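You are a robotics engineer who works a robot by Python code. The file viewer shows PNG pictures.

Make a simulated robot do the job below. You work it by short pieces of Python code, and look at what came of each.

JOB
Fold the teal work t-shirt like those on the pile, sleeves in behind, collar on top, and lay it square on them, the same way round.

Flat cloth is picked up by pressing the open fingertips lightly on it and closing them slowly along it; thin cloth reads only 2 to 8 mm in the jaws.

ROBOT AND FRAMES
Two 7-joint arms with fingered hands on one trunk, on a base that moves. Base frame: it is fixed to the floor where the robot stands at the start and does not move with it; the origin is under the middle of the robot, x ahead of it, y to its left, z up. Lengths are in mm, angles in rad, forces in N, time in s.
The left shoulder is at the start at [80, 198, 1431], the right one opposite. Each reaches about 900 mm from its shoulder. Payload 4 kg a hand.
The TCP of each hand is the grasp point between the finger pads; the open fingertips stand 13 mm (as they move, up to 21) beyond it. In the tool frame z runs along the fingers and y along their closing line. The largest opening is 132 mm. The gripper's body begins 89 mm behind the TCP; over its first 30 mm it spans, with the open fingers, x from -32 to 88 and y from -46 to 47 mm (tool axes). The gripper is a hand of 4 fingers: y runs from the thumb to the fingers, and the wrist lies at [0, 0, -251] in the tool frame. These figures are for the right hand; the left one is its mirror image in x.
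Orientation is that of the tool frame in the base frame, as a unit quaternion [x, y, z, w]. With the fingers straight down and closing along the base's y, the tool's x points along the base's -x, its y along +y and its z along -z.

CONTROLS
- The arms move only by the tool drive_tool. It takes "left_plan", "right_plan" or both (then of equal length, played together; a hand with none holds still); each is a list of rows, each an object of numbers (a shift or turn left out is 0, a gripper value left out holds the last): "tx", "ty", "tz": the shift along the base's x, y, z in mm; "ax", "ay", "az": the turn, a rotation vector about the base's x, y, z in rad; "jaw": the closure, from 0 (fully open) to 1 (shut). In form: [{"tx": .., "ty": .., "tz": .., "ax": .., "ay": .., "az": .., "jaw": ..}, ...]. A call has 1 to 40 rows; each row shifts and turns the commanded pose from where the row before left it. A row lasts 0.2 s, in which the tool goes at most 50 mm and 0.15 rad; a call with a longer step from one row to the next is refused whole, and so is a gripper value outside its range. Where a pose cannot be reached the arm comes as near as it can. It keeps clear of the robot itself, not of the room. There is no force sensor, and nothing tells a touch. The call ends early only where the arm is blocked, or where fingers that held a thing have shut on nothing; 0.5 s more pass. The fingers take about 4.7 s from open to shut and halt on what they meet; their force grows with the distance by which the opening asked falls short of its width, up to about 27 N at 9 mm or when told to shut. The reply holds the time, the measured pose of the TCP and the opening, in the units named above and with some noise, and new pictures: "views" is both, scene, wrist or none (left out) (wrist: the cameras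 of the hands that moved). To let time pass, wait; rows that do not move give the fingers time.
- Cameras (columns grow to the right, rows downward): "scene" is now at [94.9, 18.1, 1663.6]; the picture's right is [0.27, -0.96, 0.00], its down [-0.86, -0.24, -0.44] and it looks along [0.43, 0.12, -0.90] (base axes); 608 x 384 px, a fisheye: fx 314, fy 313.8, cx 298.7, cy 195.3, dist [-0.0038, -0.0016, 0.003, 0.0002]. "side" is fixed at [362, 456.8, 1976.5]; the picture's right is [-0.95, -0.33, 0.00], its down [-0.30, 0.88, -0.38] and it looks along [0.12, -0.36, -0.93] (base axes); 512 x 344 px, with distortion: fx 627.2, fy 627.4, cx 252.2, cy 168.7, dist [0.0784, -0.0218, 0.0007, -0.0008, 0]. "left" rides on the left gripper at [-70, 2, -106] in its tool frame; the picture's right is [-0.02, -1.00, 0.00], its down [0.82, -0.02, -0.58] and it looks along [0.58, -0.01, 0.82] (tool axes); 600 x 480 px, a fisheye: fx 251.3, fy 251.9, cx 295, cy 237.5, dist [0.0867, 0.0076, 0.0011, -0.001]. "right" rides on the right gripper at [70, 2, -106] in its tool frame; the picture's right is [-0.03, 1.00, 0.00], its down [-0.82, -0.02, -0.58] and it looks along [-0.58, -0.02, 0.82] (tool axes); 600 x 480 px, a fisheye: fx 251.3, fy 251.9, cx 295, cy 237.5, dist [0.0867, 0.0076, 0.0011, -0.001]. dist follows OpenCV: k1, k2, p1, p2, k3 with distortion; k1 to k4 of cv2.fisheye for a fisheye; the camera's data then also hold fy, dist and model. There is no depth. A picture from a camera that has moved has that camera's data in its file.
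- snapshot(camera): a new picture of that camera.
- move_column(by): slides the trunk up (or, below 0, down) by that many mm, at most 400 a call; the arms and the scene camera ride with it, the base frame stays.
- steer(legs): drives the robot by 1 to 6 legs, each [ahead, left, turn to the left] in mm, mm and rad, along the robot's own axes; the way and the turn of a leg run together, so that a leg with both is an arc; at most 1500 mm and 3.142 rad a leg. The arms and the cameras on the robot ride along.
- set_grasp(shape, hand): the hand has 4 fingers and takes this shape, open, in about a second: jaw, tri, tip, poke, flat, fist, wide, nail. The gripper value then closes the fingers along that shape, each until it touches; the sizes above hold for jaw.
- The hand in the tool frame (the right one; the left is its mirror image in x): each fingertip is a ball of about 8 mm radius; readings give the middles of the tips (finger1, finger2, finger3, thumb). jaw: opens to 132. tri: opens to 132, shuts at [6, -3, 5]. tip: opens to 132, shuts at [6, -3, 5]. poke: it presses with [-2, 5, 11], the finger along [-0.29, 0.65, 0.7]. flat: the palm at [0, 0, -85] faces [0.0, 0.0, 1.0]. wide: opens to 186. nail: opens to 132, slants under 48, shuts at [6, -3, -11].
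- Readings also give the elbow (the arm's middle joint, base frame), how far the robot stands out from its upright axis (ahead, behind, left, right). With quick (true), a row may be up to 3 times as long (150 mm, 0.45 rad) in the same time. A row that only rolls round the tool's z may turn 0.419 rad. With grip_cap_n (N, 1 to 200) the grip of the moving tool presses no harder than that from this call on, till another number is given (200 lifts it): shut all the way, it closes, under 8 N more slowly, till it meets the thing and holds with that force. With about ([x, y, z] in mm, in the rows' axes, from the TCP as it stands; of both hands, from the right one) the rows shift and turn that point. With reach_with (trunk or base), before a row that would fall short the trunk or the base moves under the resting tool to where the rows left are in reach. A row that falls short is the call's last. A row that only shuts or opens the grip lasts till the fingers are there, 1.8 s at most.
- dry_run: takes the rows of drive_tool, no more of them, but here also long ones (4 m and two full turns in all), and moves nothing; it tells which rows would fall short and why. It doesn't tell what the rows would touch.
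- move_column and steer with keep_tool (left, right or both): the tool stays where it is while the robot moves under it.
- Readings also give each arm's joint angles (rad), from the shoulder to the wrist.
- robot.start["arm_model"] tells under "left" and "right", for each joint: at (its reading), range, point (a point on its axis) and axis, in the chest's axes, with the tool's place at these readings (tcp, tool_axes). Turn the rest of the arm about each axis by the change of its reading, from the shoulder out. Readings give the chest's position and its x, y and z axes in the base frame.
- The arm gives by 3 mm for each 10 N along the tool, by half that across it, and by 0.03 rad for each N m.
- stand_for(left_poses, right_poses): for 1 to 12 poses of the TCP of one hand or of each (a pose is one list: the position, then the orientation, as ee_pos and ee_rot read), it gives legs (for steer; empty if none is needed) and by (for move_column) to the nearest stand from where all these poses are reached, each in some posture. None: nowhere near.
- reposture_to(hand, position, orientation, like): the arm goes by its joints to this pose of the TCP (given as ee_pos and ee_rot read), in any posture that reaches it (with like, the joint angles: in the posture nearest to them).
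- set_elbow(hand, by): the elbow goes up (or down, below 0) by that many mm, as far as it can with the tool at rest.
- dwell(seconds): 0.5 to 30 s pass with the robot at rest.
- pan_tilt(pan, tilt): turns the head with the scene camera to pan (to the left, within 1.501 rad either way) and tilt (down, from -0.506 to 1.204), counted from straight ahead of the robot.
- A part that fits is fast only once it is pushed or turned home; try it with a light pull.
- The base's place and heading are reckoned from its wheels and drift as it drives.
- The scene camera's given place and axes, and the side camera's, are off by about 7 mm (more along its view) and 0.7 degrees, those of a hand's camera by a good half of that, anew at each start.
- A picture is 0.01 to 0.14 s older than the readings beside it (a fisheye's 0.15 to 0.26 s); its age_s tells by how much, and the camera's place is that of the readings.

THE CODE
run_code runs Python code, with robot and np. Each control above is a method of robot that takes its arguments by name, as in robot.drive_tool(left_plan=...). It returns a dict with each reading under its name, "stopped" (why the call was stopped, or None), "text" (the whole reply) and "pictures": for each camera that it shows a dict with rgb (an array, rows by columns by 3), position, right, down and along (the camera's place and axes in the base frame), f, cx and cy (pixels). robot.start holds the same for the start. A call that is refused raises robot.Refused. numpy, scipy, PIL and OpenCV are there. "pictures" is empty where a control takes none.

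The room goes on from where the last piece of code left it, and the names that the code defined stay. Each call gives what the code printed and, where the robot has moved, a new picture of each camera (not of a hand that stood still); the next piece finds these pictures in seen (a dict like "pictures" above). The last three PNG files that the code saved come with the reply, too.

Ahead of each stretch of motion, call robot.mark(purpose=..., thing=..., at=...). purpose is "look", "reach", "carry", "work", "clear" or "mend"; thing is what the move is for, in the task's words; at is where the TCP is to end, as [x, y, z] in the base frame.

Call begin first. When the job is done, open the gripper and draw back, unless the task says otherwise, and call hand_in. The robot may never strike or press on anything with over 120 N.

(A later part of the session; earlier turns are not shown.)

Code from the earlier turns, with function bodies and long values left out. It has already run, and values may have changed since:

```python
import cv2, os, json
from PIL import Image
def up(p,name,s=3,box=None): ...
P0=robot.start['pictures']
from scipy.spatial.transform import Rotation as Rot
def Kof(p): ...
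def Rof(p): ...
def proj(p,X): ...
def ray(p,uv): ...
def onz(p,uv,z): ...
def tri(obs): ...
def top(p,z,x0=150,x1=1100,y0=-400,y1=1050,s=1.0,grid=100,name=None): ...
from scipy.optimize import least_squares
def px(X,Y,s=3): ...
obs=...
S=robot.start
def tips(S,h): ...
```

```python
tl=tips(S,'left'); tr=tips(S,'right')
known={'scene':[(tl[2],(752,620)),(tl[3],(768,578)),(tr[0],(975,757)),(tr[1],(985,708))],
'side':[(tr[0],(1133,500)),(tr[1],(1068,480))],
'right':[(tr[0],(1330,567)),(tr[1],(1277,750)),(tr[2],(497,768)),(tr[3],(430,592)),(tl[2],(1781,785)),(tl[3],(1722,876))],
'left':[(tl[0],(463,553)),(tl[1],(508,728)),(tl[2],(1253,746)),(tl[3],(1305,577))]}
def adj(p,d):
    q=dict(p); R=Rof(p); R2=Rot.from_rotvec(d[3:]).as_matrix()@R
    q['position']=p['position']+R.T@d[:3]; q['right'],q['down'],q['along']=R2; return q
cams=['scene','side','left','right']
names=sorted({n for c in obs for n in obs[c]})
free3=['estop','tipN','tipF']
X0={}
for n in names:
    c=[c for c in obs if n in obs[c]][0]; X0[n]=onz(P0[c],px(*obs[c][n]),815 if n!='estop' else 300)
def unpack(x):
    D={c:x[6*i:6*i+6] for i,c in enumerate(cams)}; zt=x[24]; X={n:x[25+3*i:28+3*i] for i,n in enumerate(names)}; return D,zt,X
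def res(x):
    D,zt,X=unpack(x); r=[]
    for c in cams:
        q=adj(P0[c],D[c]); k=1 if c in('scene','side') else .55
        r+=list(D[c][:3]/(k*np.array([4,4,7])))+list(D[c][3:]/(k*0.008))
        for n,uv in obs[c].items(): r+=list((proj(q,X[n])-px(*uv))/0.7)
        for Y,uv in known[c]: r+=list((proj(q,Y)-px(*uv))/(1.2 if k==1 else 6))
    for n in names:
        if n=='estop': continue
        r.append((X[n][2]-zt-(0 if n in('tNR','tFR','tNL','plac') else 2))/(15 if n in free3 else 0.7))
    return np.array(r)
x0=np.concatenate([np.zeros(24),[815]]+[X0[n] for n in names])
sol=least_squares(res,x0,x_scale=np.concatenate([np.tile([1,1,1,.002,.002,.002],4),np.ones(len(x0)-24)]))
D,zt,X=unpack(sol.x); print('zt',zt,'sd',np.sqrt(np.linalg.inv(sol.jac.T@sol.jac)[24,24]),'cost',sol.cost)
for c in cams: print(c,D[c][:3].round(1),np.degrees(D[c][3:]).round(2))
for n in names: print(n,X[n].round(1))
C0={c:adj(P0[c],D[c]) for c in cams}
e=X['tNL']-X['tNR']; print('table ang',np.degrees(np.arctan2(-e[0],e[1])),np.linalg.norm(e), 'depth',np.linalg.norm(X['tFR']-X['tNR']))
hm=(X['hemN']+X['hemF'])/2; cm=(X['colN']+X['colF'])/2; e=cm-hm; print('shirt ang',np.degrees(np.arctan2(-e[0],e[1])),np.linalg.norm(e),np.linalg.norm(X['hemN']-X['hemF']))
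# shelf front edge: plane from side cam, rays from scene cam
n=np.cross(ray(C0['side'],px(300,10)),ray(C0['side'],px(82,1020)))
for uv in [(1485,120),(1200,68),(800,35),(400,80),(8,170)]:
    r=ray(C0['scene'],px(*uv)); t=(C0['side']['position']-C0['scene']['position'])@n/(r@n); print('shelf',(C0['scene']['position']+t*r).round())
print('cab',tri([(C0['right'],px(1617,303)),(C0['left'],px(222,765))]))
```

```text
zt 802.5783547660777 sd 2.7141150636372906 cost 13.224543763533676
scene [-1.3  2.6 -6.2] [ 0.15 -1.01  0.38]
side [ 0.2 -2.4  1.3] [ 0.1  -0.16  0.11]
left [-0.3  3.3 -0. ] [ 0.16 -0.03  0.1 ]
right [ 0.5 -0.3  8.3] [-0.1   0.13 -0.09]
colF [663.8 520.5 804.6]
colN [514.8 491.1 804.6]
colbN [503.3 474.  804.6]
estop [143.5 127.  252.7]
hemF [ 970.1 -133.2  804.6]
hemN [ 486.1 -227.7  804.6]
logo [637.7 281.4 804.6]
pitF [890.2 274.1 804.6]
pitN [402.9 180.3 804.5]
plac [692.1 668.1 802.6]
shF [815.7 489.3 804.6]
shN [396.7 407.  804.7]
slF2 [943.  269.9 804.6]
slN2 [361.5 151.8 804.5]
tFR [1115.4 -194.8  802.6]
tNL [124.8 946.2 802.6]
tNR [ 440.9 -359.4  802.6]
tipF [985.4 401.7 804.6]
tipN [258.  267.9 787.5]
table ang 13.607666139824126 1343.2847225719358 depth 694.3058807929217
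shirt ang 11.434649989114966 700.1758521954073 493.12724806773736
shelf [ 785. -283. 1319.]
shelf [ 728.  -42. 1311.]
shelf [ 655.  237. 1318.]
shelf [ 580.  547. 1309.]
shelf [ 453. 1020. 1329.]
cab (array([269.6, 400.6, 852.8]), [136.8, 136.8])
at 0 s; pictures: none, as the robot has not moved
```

```python
A=np.radians(13.6); U=np.array([np.cos(A),np.sin(A),0]); V=np.array([-np.sin(A),np.cos(A),0]); Z=np.array([0,0,1.])
u0=X['tNR']@U; print('u0',u0)
def T(p): p=np.asarray(p,float); return np.stack([p@U-u0,p@V,p[...,2]],-1)
def B(u,v,z): return (u+u0)*U+v*V+z*Z
for n in names: print(n,T(X[n]).round())
def topT(p,z,u_0=-100,u_1=750,v_0=-500,v_1=950,s=1.0,grid=100,name=None):
    us=np.arange(u_1,u_0,-1/s); vs=np.arange(v_1,v_0,-1/s)
    uu,vv=np.meshgrid(us,vs,indexing='ij')
    Xg=(uu[...,None]+u0)*U+vv[...,None]*V+z*Z
    uv=proj(p,Xg).astype(np.float32)
    im=np.ascontiguousarray(cv2.remap(p['rgb'],uv[...,0],uv[...,1],cv2.INTER_CUBIC))
    if grid:
        ov=im.copy()
        for x in range(int(np.ceil(u_0/grid)*grid),int(u_1),grid):
            r=int(round((u_1-x)*s)); cv2.line(ov,(0,r),(im.shape[1],r),(255,255,0),1)
            for m in (im,ov): cv2.putText(m,str(x),(2,r-2),0,0.45,(255,0,0),1)
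        for y in range(int(np.ceil(v_0/grid)*grid),int(v_1),grid):
            c=int(round((v_1-y)*s)); cv2.line(ov,(c,0),(c,im.shape[0]),(255,255,0),1)
            for m in (im,ov): cv2.putText(m,str(y),(c+2,12),0,0.45,(255,0,0),1)
        im=cv2.addWeighted(im,0.7,ov,0.3,0)
    if name: Image.fromarray(im).save(name)
    return im
rows=[]
for z in (830,850):
    rows.append(np.hstack([topT(C0[c],z,-50,500,450,950,1.4,50) for c in('scene','left')]))
Image.fromarray(np.vstack(rows)).save('p.png')
up(P0['left'],'lp.png',6,(0,70,130,290))
```

```text
u0 344.01077067965457
colF [424. 350. 805.]
colN [272. 356. 805.]
colbN [257. 342. 805.]
estop [-175.   90.  253.]
hemF [ 568. -358.  805.]
hemN [  75. -336.  805.]
logo [342. 124. 805.]
pitF [586.  57. 805.]
pitN [ 90.  80. 805.]
plac [486. 487. 803.]
shF [564. 284. 805.]
shN [137. 302. 805.]
slF2 [636.  41. 805.]
slN2 [ 43.  63. 805.]
tFR [ 694. -452.  803.]
tNL [ -0. 890. 803.]
tNR [   0. -453.  803.]
tipF [708. 159. 805.]
tipN [-30. 200. 787.]
at 0 s; pictures: p.png, lp.png
```

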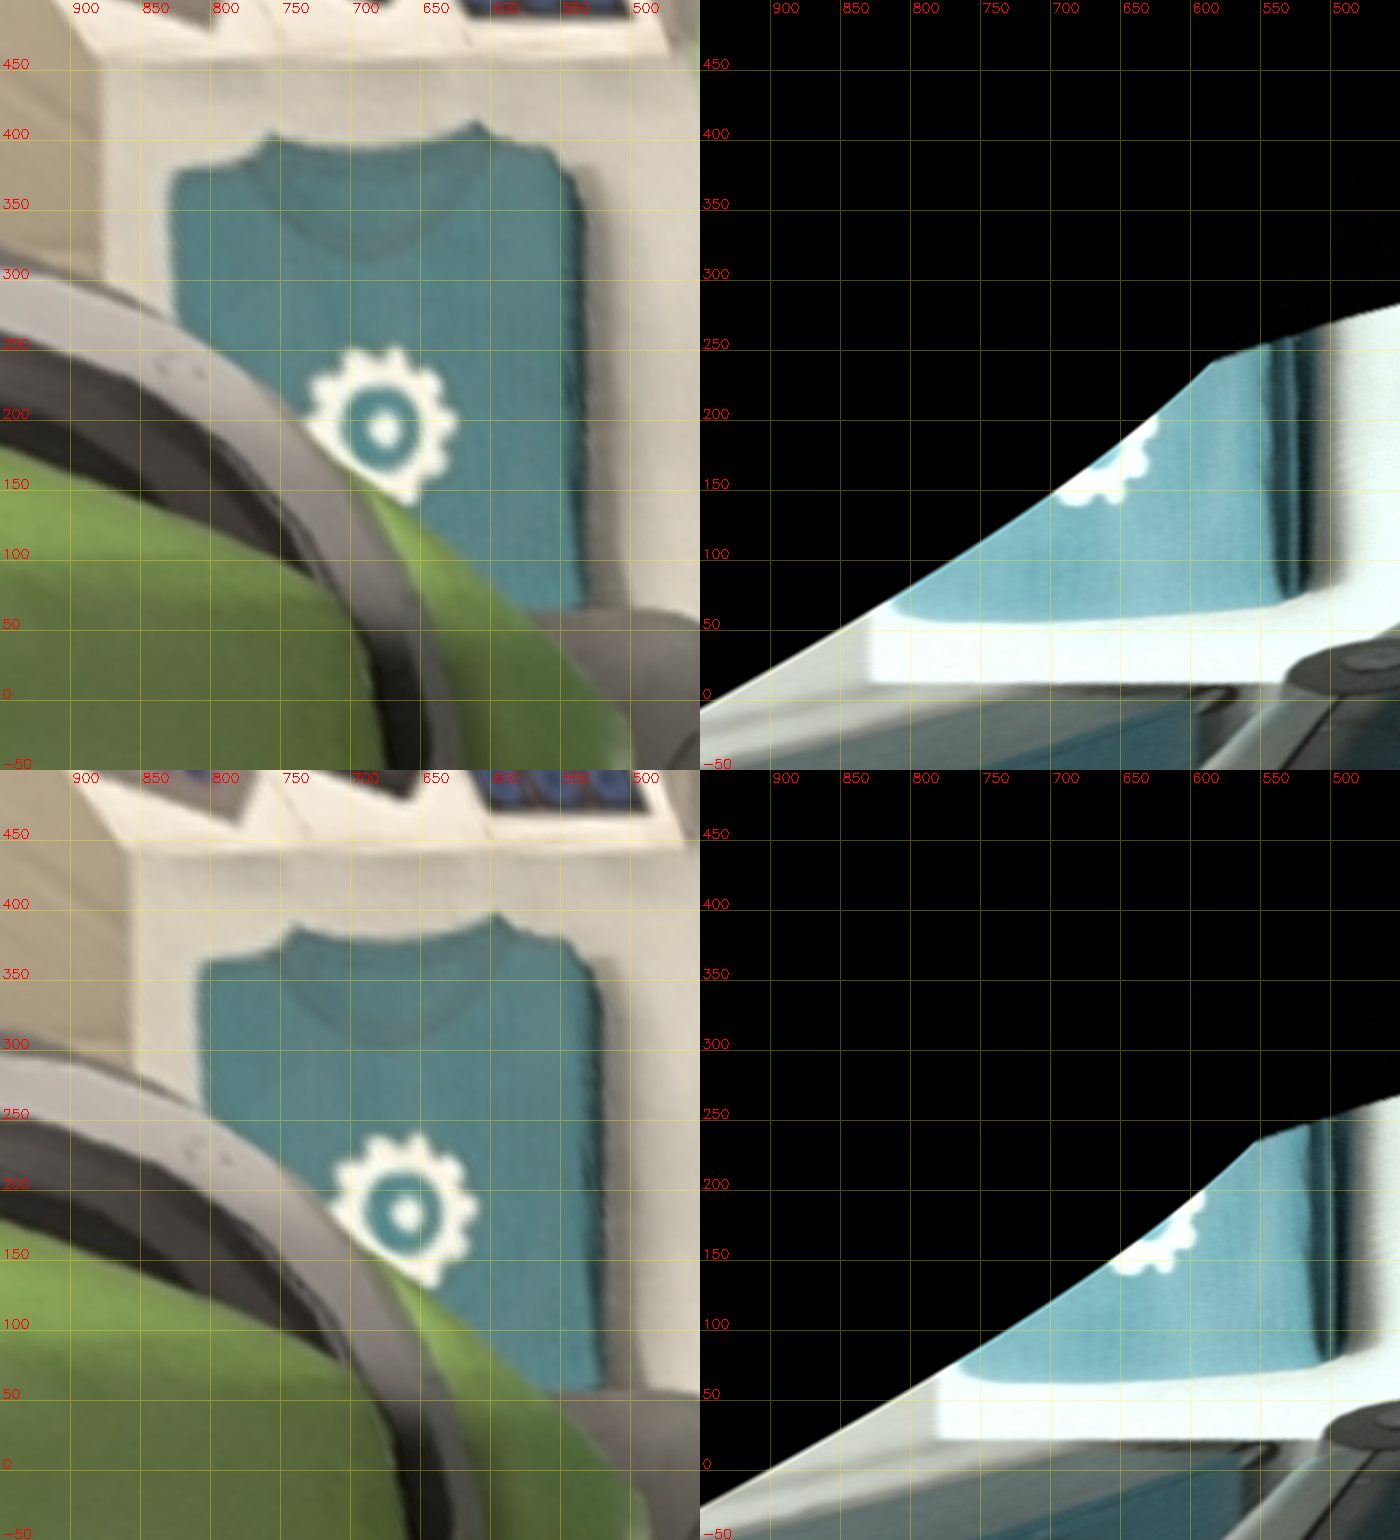

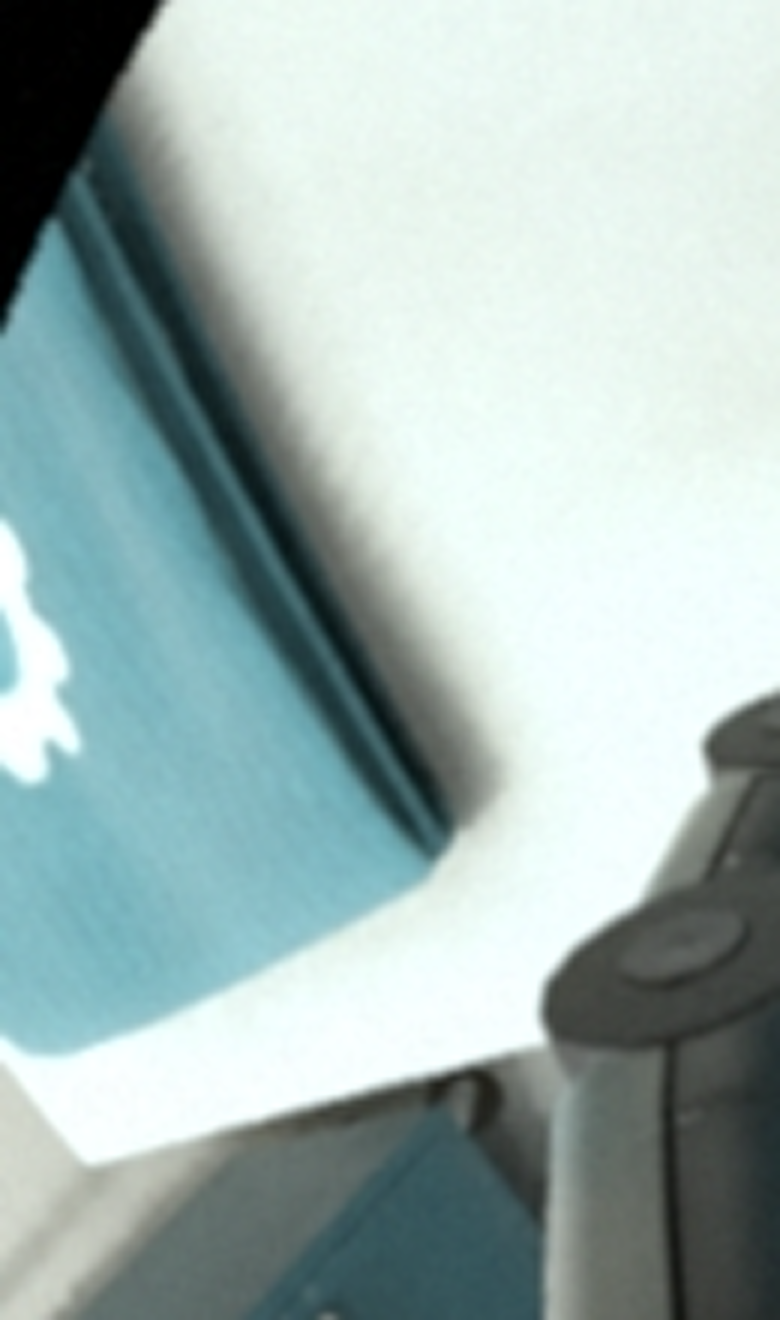

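```python
for z in (0,100,400,800):
    print(z,'cab L',T(onz(C0['left'],px(232,765),z)).round(),T(onz(C0['left'],px(290,1000),z)).round(),'R',T(onz(C0['right'],px(1617,303),z)).round(),T(onz(C0['right'],px(1617,322),z)).round(),T(onz(C0['right'],px(1750,358),z)).round())
print('base front',[onz(C0['right'],px(*q),250).round() for q in [(950,215),(722,80),(1176,80)]])
print('column',[onz(C0['left'],px(*q),250).round() for q in [(975,650),(1180,660),(965,745)]])
im=topT(C0['right'],0,-1000,1000,-1200,1800,0.4,200); im2=topT(C0['left'],0,-1000,1000,-1200,1800,0.4,200)
Image.fromarray(np.vstack([im,im2])).save('floor.png')
print(robot.start['text'])
print([m for m in dir(robot) if not m.startswith('_')])
```

```text
0 cab L [-450. 1875.    0.] [-1363.  2532.     0.] R [ 142. 1058.    0.] [ 174. 1063.    0.] [ 264. 1452.    0.]
100 cab L [-396. 1720.  100.] [-1227.  2318.   100.] R [118. 951. 100.] [147. 955. 100.] [ 229. 1308.  100.]
400 cab L [-234. 1255.  400.] [-817. 1675.  400.] R [ 46. 628. 400.] [ 66. 630. 400.] [123. 878. 400.]
800 cab L [-18. 635. 800.] [-271.  817.  800.] R [-51. 197. 800.] [-42. 198. 800.] [-18. 304. 800.]
base front [array([228.,  -3., 250.]), array([  82., -225.,  250.]), array([ 81., 225., 250.])]
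column [array([-64., 143., 250.]), array([ -68., -144.,  250.]), array([-222.,  142.,  250.])]
clock: 0.0
left_ee_pos: [371.5, 270.1, 998.5]
left_ee_rot: [-0.001, 1.0, 0.002, -0.001]
left_opening: 131.8
left_shape: jaw
left_fingertips: [[-18.3, 73.8, 4.6], [17.8, 74.0, 5.3], [17.8, -74.4, 5.1], [-18.5, -73.3, 4.8]]
left_joint angles: [0.241, -0.71, 1.21, 1.445, 1.005, -2.531, 2.339]
left_elbow: [82.0, 198.0, 1173.0]
right_ee_pos: [310.0, -71.5, 999.1]
right_ee_rot: [-0.001, 1.0, 0.001, 0.0]
right_opening: 131.8
right_shape: jaw
right_fingertips: [[17.3, 74.6, 5.6], [-18.9, 74.5, 4.4], [-17.4, -74.7, 5.1], [18.2, -73.5, 4.9]]
right_joint angles: [-0.501, -0.834, 1.168, 1.618, 2.122, 2.545, 1.051]
right_elbow: [49.0, -215.0, 1171.0]
trunk travel left (down, up): [-840.0, 0.0]
robot x, y, heading: [-4.0, 0.1, 0.003]
stands out: [470.0, 280.0, 350.0, 340.0]
chest position: [1.1, 0.3, 1430.4]
chest axes: [[1.0, 0.0, -0.0008], [0.0, 1.0, -0.0002], [0.0008, 0.0002, 1.0]]
head pan, tilt: [0.271, 1.11]
['Refused', 'start']
at 0 s; pictures: floor.png
```

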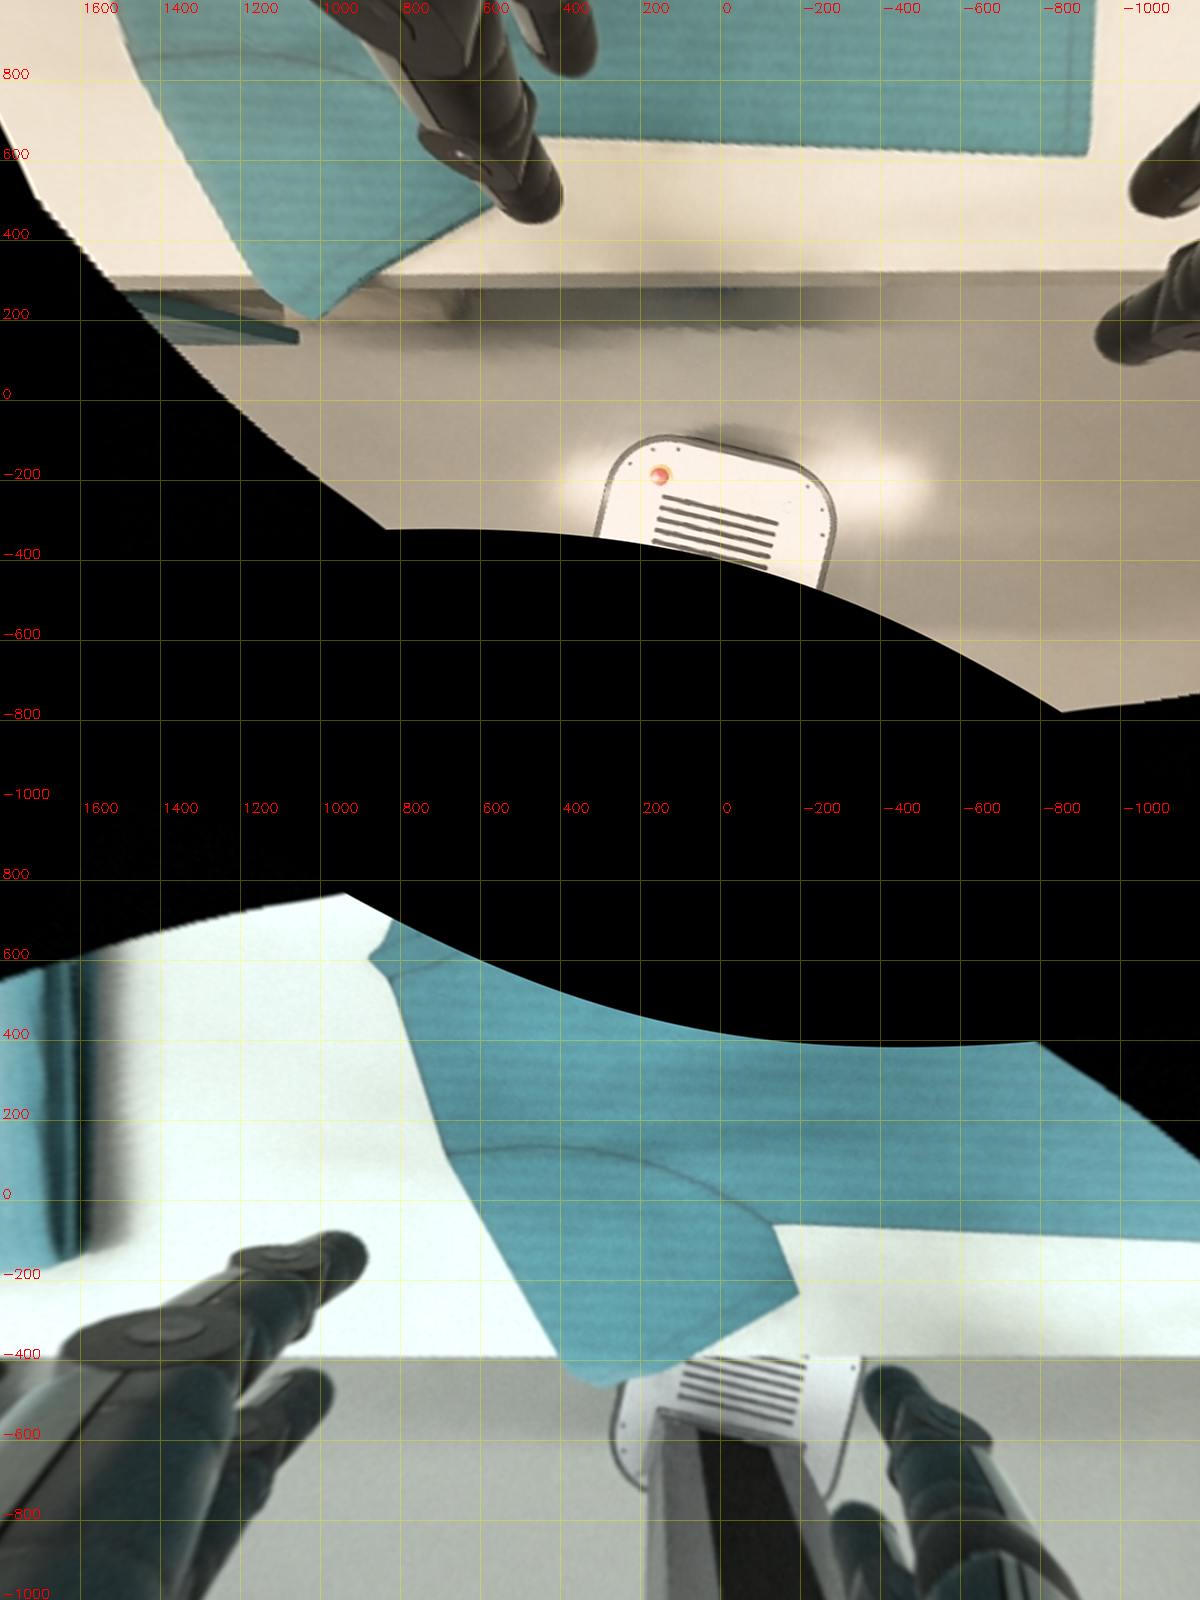

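```python
AM=robot.start['arm_model']
def fk(h,q):
    m=AM[h]; R=np.eye(3); t=np.zeros(3); pts=[]
    for i in range(7):
        p=np.array(m['point'][i]); a=np.array(m['axis'][i]); a/=np.linalg.norm(a)
        pts.append(R@p+t)
        Ri=Rot.from_rotvec(a*(q[i]-m['at'][i])).as_matrix()
        t=R@(p-Ri@p)+t; R=R@Ri
    return R@np.array(m['tcp'])+t, R@np.array(m['tool_axes']).T, np.array(pts)
def ik(h,p,R,q0,base):
    bu,bv,hd,cz=base; c=B(bu,bv,cz); Rb=Rot.from_euler('z',hd).as_matrix()
    pl=Rb.T@(p-c); Rl=Rb.T@R; rg=np.array(AM[h]['range']); lo=rg[:,0]+.03; hi=rg[:,1]-.03
    q0=np.clip(q0,lo+1e-4,hi-1e-4)
    def f(q):
        a,b,_=fk(h,q); return np.concatenate([a-pl,300*Rot.from_matrix(b@Rl.T).as_rotvec(),1.0*(q-q0)])
    s=least_squares(f,q0,bounds=(lo,hi),max_nfev=60); r=f(s.x)
    return s.x,np.linalg.norm(r[:3]),np.linalg.norm(r[3:6])/300,fk(h,s.x)[2]@Rb.T+c
ZT=803
SA=np.radians(11.43)
def ori(yaw,tilt=0,flip=False):
    # closing line along heading yaw; tilt>0: fingers point along +yaw
    w=np.array([np.cos(yaw),np.sin(yaw),0]); a=np.array([-np.sin(yaw),np.cos(yaw),0])
    z=-Z*np.cos(tilt)+w*np.sin(tilt); x=a if flip else -a
    return np.column_stack([x,np.cross(z,x),z])
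def check(seq,base,qs,verbose=True):
    qs=dict(qs)
    for nm,d in seq:
        out=nm
        for h,(p,R) in d.items():
            q,e,er,pts=ik(h,p,R,qs[h],base); qs[h]=q
            out+=f' | {h[0]} e{e:.0f},{er:.2f} q{q.round(1).tolist()} wr{T(pts[5]).round().astype(int).tolist()}'
        if verbose: print(out)
    return qs
def pair(u,hh,t,vl=285,vr=-310): return {'left':(B(u+11,vl,ZT+hh),ori(SA,t,True)),'right':(B(u-11,vr,ZT+hh),ori(SA,t,False))}
seq=[('g1',pair(195,15,0)),('mid',pair(300,130,.4)),('apex',pair(420,260,.75)),('down',pair(200,60,.7)),('end',pair(75,25,.6)),
('g2',pair(340,15,0)),('m',pair(220,140,0)),('apex2',pair(100,260,0)),('end2',pair(340,25,-.3))]
q0={h:np.array(S[h+'_joint angles']) for h in('left','right')}
q0['left'][6]-=1.4; q0['right'][6]-=1.7
for base in [(-235,-30,SA,1431),(-235,-30,SA,1380)]:
    print(base); qs=check(seq,base,q0)
```

```text
(-235, -30, np.float64(0.19949113350295186), 1431)
g1 | l e0,0.00 q[0.4, -0.2, 0.6, 1.0, 0.6, -1.8, 0.2] wr[206, 285, 1069] | r e0,0.00 q[0.2, -0.3, 0.7, 1.1, 2.6, 1.8, -0.8] wr[184, -310, 1069]
mid | l e0,0.00 q[0.4, -0.2, 0.7, 1.3, 0.6, -1.7, 0.1] wr[213, 289, 1164] | r e0,0.00 q[0.2, -0.3, 0.7, 1.3, 2.7, 1.7, -0.7] wr[191, -306, 1165]
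apex | l e0,0.00 q[0.3, -0.0, 0.8, 1.2, 0.7, -1.5, 0.1] wr[260, 291, 1247] | r e0,0.00 q[0.1, -0.1, 0.8, 1.3, 2.8, 1.5, -0.6] wr[238, -304, 1247]
down | l e0,0.00 q[0.6, -0.6, 0.5, 1.5, 0.8, -1.1, -0.5] wr[49, 291, 1055] | r e17,0.11 q[0.1, -0.3, -0.2, 2.1, 2.8, 1.0, -0.3] wr[40, -263, 1064]
end | l e0,0.00 q[1.0, -0.8, 0.5, 1.7, 0.9, -1.2, -0.8] wr[-56, 290, 1035] | r e27,0.13 q[0.1, -0.6, -0.2, 2.1, 2.8, 0.9, -0.3] wr[-63, -248, 1041]
g2 | l e0,0.00 q[0.3, 0.6, 0.1, 0.6, 0.5, -1.5, 0.2] wr[351, 285, 1069] | r e0,0.00 q[0.1, 0.6, -0.2, 0.9, 2.6, 1.7, -0.6] wr[329, -310, 1069]
m | l e0,0.00 q[0.3, -0.2, 0.8, 1.2, 0.8, -2.3, 0.5] wr[231, 285, 1194] | r e0,0.00 q[0.2, -0.1, 0.5, 1.5, 2.2, 2.5, -1.2] wr[209, -310, 1194]
apex2 | l e0,0.00 q[0.5, -0.9, 1.6, 1.4, 1.2, -2.7, 0.7] wr[111, 285, 1314] | r e0,0.00 q[0.3, -0.9, 1.5, 1.5, 1.9, 2.8, -1.5] wr[89, -310, 1314]
end2 | l e26,0.07 q[0.2, 1.0, -0.2, 0.3, 0.4, -1.6, 0.3] wr[387, 275, 1086] | r e19,0.05 q[0.1, 1.0, -0.2, 0.3, 2.6, 1.6, -0.6] wr[375, -309, 1082]
(-235, -30, np.float64(0.19949113350295186), 1380)
g1 | l e0,0.00 q[0.4, -0.3, 0.7, 1.1, 0.7, -2.0, 0.3] wr[206, 285, 1069] | r e0,0.00 q[0.2, -0.3, 0.8, 1.2, 2.5, 2.0, -0.8] wr[184, -310, 1069]
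mid | l e0,0.00 q[0.4, -0.2, 0.8, 1.3, 0.7, -1.9, 0.2] wr[213, 289, 1164] | r e0,0.00 q[0.2, -0.3, 0.8, 1.4, 2.6, 1.8, -0.7] wr[191, -306, 1165]
apex | l e0,0.00 q[0.3, -0.0, 0.8, 1.3, 0.7, -1.7, 0.2] wr[260, 291, 1247] | r e0,0.00 q[0.1, -0.1, 0.8, 1.4, 2.7, 1.7, -0.6] wr[238, -304, 1247]
down | l e0,0.00 q[0.6, -0.6, 0.6, 1.7, 0.8, -1.3, -0.4] wr[49, 291, 1055] | r e13,0.08 q[0.2, -0.3, -0.2, 2.2, 2.8, 1.2, -0.5] wr[40, -274, 1066]
end | l e0,0.00 q[1.0, -0.8, 0.5, 1.8, 0.9, -1.4, -0.7] wr[-56, 290, 1035] | r e24,0.12 q[0.2, -0.6, -0.2, 2.3, 2.8, 1.1, -0.5] wr[-58, -255, 1045]
g2 | l e0,0.00 q[0.3, 0.5, 0.3, 0.8, 0.6, -1.8, 0.3] wr[351, 285, 1069] | r e0,0.00 q[0.1, 0.6, -0.2, 1.2, 2.5, 1.9, -0.7] wr[329, -310, 1069]
m | l e0,0.00 q[0.3, -0.3, 1.1, 1.1, 1.0, -2.5, 0.6] wr[231, 285, 1194] | r e0,0.00 q[0.2, -0.2, 0.8, 1.4, 2.0, 2.7, -1.3] wr[209, -310, 1194]
apex2 | l e15,0.05 q[0.5, -1.0, 1.6, 1.4, 1.3, -2.8, 0.8] wr[99, 279, 1299] | r e14,0.05 q[0.3, -1.1, 1.6, 1.6, 1.9, 2.8, -1.5] wr[75, -306, 1300]
end2 | l e10,0.03 q[0.2, 1.1, -0.2, 0.3, 0.5, -1.8, 0.3] wr[410, 279, 1075] | r e3,0.01 q[0.1, 1.1, -0.2, 0.3, 2.6, 1.8, -0.7] wr[398, -312, 1070]
at 0 s; pictures: none, as the robot has not moved
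```

```python
seq=[('g1',pair(195,18,0)),('mid',pair(310,140,.35)),('apex',pair(430,260,.7)),('down',pair(230,110,.45)),('end',pair(75,25,.3)),
('g2',pair(345,18,0)),('m',pair(220,140,0)),('apex2',pair(85,255,0.05)),('end2',pair(335,25,-.15))]
for base in [(-215,-20,SA,1431),(-225,-20,SA,1400)]:
    print(base); qs=check(seq,base,q0)
```

```text
(-215, -20, np.float64(0.19949113350295186), 1431)
g1 | l e0,0.00 q[0.4, -0.3, 0.7, 1.1, 0.6, -1.8, 0.2] wr[206, 285, 1072] | r e0,0.00 q[0.2, -0.3, 0.7, 1.1, 2.6, 1.8, -0.8] wr[184, -310, 1072]
mid | l e0,0.00 q[0.3, -0.3, 0.8, 1.3, 0.7, -1.8, 0.2] wr[235, 288, 1179] | r e0,0.00 q[0.2, -0.3, 0.8, 1.3, 2.7, 1.8, -0.7] wr[213, -307, 1179]
apex | l e0,0.00 q[0.3, -0.1, 0.8, 1.2, 0.7, -1.6, 0.2] wr[279, 291, 1255] | r e0,0.00 q[0.2, -0.1, 0.8, 1.3, 2.8, 1.6, -0.6] wr[257, -304, 1255]
down | l e0,0.00 q[0.5, -0.5, 0.7, 1.5, 0.7, -1.6, -0.0] wr[132, 289, 1139] | r e0,0.00 q[0.3, -0.6, 0.7, 1.6, 2.8, 1.5, -0.7] wr[110, -306, 1139]
end | l e0,0.00 q[0.7, -0.8, 0.6, 1.7, 0.6, -1.5, -0.3] wr[12, 288, 1068] | r e2,0.02 q[0.5, -0.4, -0.2, 2.2, 2.8, 1.5, -1.0] wr[-5, -304, 1071]
g2 | l e0,0.00 q[0.3, 0.4, 0.2, 0.7, 0.5, -1.6, 0.2] wr[356, 285, 1072] | r e0,0.00 q[0.1, 0.6, -0.2, 1.1, 2.6, 1.7, -0.7] wr[334, -310, 1072]
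m | l e0,0.00 q[0.3, -0.3, 0.9, 1.2, 0.8, -2.3, 0.5] wr[231, 285, 1194] | r e0,0.00 q[0.2, -0.1, 0.4, 1.6, 2.1, 2.5, -1.2] wr[209, -310, 1194]
apex2 | l e0,0.00 q[0.5, -1.0, 1.4, 1.7, 1.1, -2.7, 0.6] wr[83, 285, 1309] | r e0,0.00 q[0.4, -1.0, 1.3, 1.8, 1.9, 2.8, -1.6] wr[61, -310, 1309]
end2 | l e0,0.00 q[0.2, 0.6, 0.1, 0.5, 0.5, -1.7, 0.3] wr[383, 283, 1077] | r e0,0.00 q[0.1, 0.6, 0.2, 0.6, 2.6, 1.8, -0.7] wr[361, -311, 1077]
(-225, -20, np.float64(0.19949113350295186), 1400)
g1 | l e0,0.00 q[0.3, -0.3, 0.7, 1.1, 0.6, -1.9, 0.3] wr[206, 285, 1072] | r e0,0.00 q[0.2, -0.3, 0.8, 1.2, 2.5, 1.9, -0.9] wr[184, -310, 1072]
mid | l e0,0.00 q[0.3, -0.2, 0.8, 1.3, 0.7, -1.9, 0.3] wr[235, 288, 1179] | r e0,0.00 q[0.2, -0.3, 0.8, 1.3, 2.6, 1.9, -0.8] wr[213, -307, 1179]
apex | l e0,0.00 q[0.3, -0.0, 0.8, 1.2, 0.7, -1.7, 0.2] wr[279, 291, 1255] | r e0,0.00 q[0.2, -0.1, 0.8, 1.3, 2.7, 1.7, -0.6] wr[257, -304, 1255]
down | l e0,0.00 q[0.4, -0.5, 0.8, 1.6, 0.7, -1.7, 0.1] wr[132, 289, 1139] | r e0,0.00 q[0.3, -0.6, 0.8, 1.6, 2.8, 1.6, -0.8] wr[110, -306, 1139]
end | l e0,0.00 q[0.7, -0.8, 0.6, 1.7, 0.7, -1.6, -0.3] wr[12, 288, 1068] | r e0,0.00 q[0.5, -0.7, 0.4, 1.9, 2.8, 1.6, -1.0] wr[-10, -307, 1068]
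g2 | l e0,0.00 q[0.3, 0.4, 0.3, 0.7, 0.5, -1.7, 0.3] wr[356, 285, 1072] | r e0,0.00 q[0.1, 0.4, 0.2, 0.9, 2.6, 1.8, -0.7] wr[334, -310, 1072]
m | l e0,0.00 q[0.3, -0.3, 1.0, 1.2, 0.9, -2.4, 0.6] wr[231, 285, 1194] | r e0,0.00 q[0.2, -0.3, 0.9, 1.3, 2.2, 2.5, -1.2] wr[209, -310, 1194]
apex2 | l e0,0.00 q[0.5, -1.1, 1.6, 1.6, 1.2, -2.7, 0.7] wr[83, 285, 1309] | r e0,0.00 q[0.4, -1.1, 1.5, 1.7, 1.9, 2.8, -1.6] wr[61, -310, 1309]
end2 | l e0,0.00 q[0.2, 0.6, 0.3, 0.5, 0.5, -1.8, 0.3] wr[383, 284, 1077] | r e0,0.00 q[0.1, 0.5, 0.3, 0.6, 2.5, 1.9, -0.7] wr[361, -311, 1077]
at 0 s; pictures: none, as the robot has not moved
```

```python
def goto_legs(S,u,v,hd):
    x,y,h=S['robot x, y, heading']; d=B(u,v,0)[:2]-np.array([x,y]); dh=hd-h; m=h+dh/2
    k=1 if abs(dh)<1e-3 else (dh/2)/np.sin(dh/2)
    return [[float(k*(d[0]*np.cos(m)+d[1]*np.sin(m))),float(k*(-d[0]*np.sin(m)+d[1]*np.cos(m))),float(dh)]]
# shirt frame
def shirt_frame(hemN,hemF,colN,colF):
    o=(hemN+hemF)/2; a=(colN+colF)/2-o; a[2]=0; a/=np.linalg.norm(a); return o,a,np.cross(a,Z)
O,Av,Wv=shirt_frame(X['hemN'],X['hemF'],X['colN'],X['colF'])
def SH(w,a,z): p=O+w*Wv+a*Av; return np.array([p[0],p[1],z])
legs=goto_legs(S,-215,-20,SA); print(legs)
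robot.mark(purpose='reach',thing='teal work t-shirt, near side',at=SH(-140,630,825).round().tolist())
S=robot.steer(legs=legs); print(S['text'])
```

```text
[[134.71743999035593, -2.8166436676551885, 0.19649113350295186]]
clock: 2.6
left_ee_pos: [450.2, 347.6, 997.8]
left_ee_rot: [-0.097, 0.995, 0.001, -0.003]
left_opening: 131.8
left_shape: jaw
left_fingertips: [[-18.3, 73.8, 4.6], [17.8, 74.0, 5.3], [17.8, -74.4, 5.1], [-18.5, -73.3, 4.8]]
left_joint angles: [0.241, -0.688, 1.178, 1.475, 1.047, -2.585, 2.381]
left_elbow: [180.0, 222.0, 1166.0]
right_ee_pos: [455.6, 0.7, 998.6]
right_ee_rot: [-0.097, 0.995, 0.0, -0.001]
right_opening: 131.8
right_shape: jaw
right_fingertips: [[17.3, 74.6, 5.6], [-18.9, 74.5, 4.4], [-17.4, -74.7, 5.1], [18.2, -73.5, 4.9]]
right_joint angles: [-0.501, -0.857, 1.208, 1.597, 2.128, 2.539, 1.056]
right_elbow: [225.0, -190.0, 1172.0]
trunk travel left (down, up): [-837.0, 3.0]
robot x, y, heading: [136.1, 10.8, 0.194]
stands out: [470.0, 280.0, 350.0, 340.0]
chest position: [139.3, 12.1, 1427.1]
chest axes: [[0.9814, 0.1918, -0.0028], [-0.1918, 0.9814, -0.0004], [0.0027, 0.001, 1.0]]
head pan, tilt: [0.271, 1.11]
at 3 s; pictures: scene, right, left, side
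```

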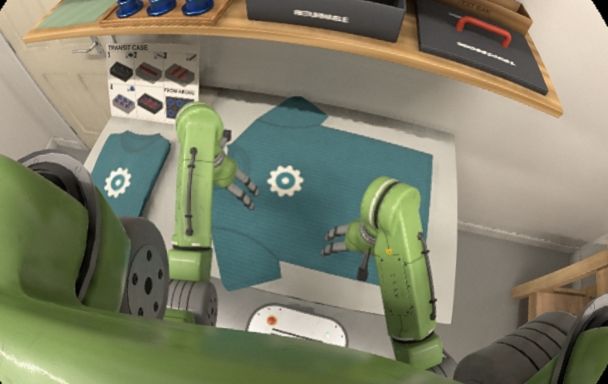

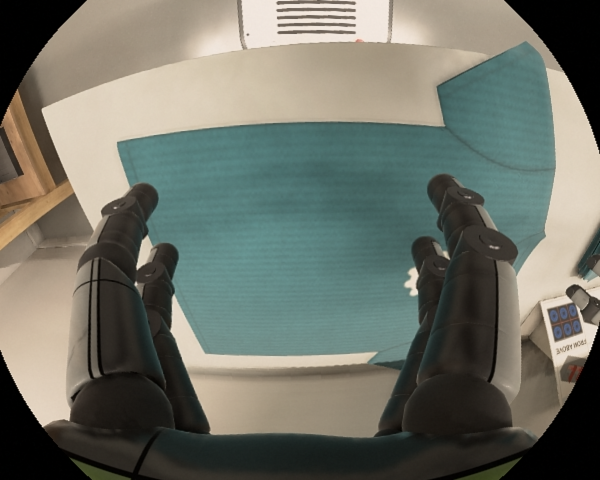

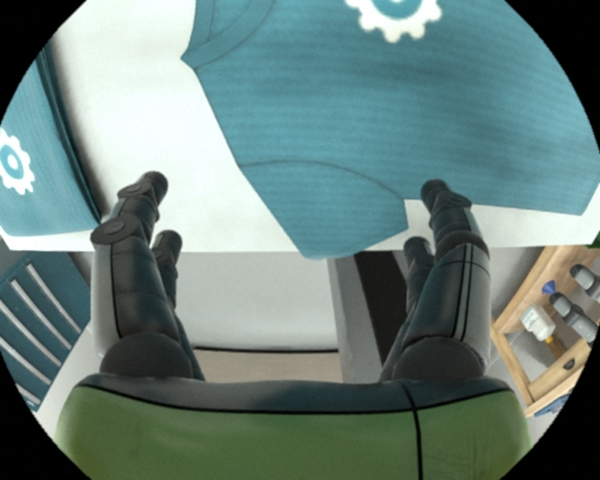

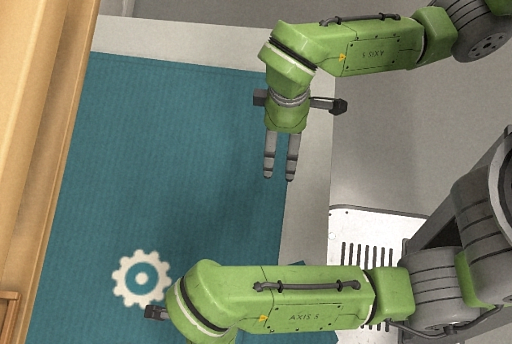

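```python
P1=dict(seen); S1=S
up(P1['right'],'r.png',3); up(P1['left'],'l.png',3); up(P1['scene'],'s.png',3)
```

```text
at 3 s; pictures: r.png, l.png, s.png
```

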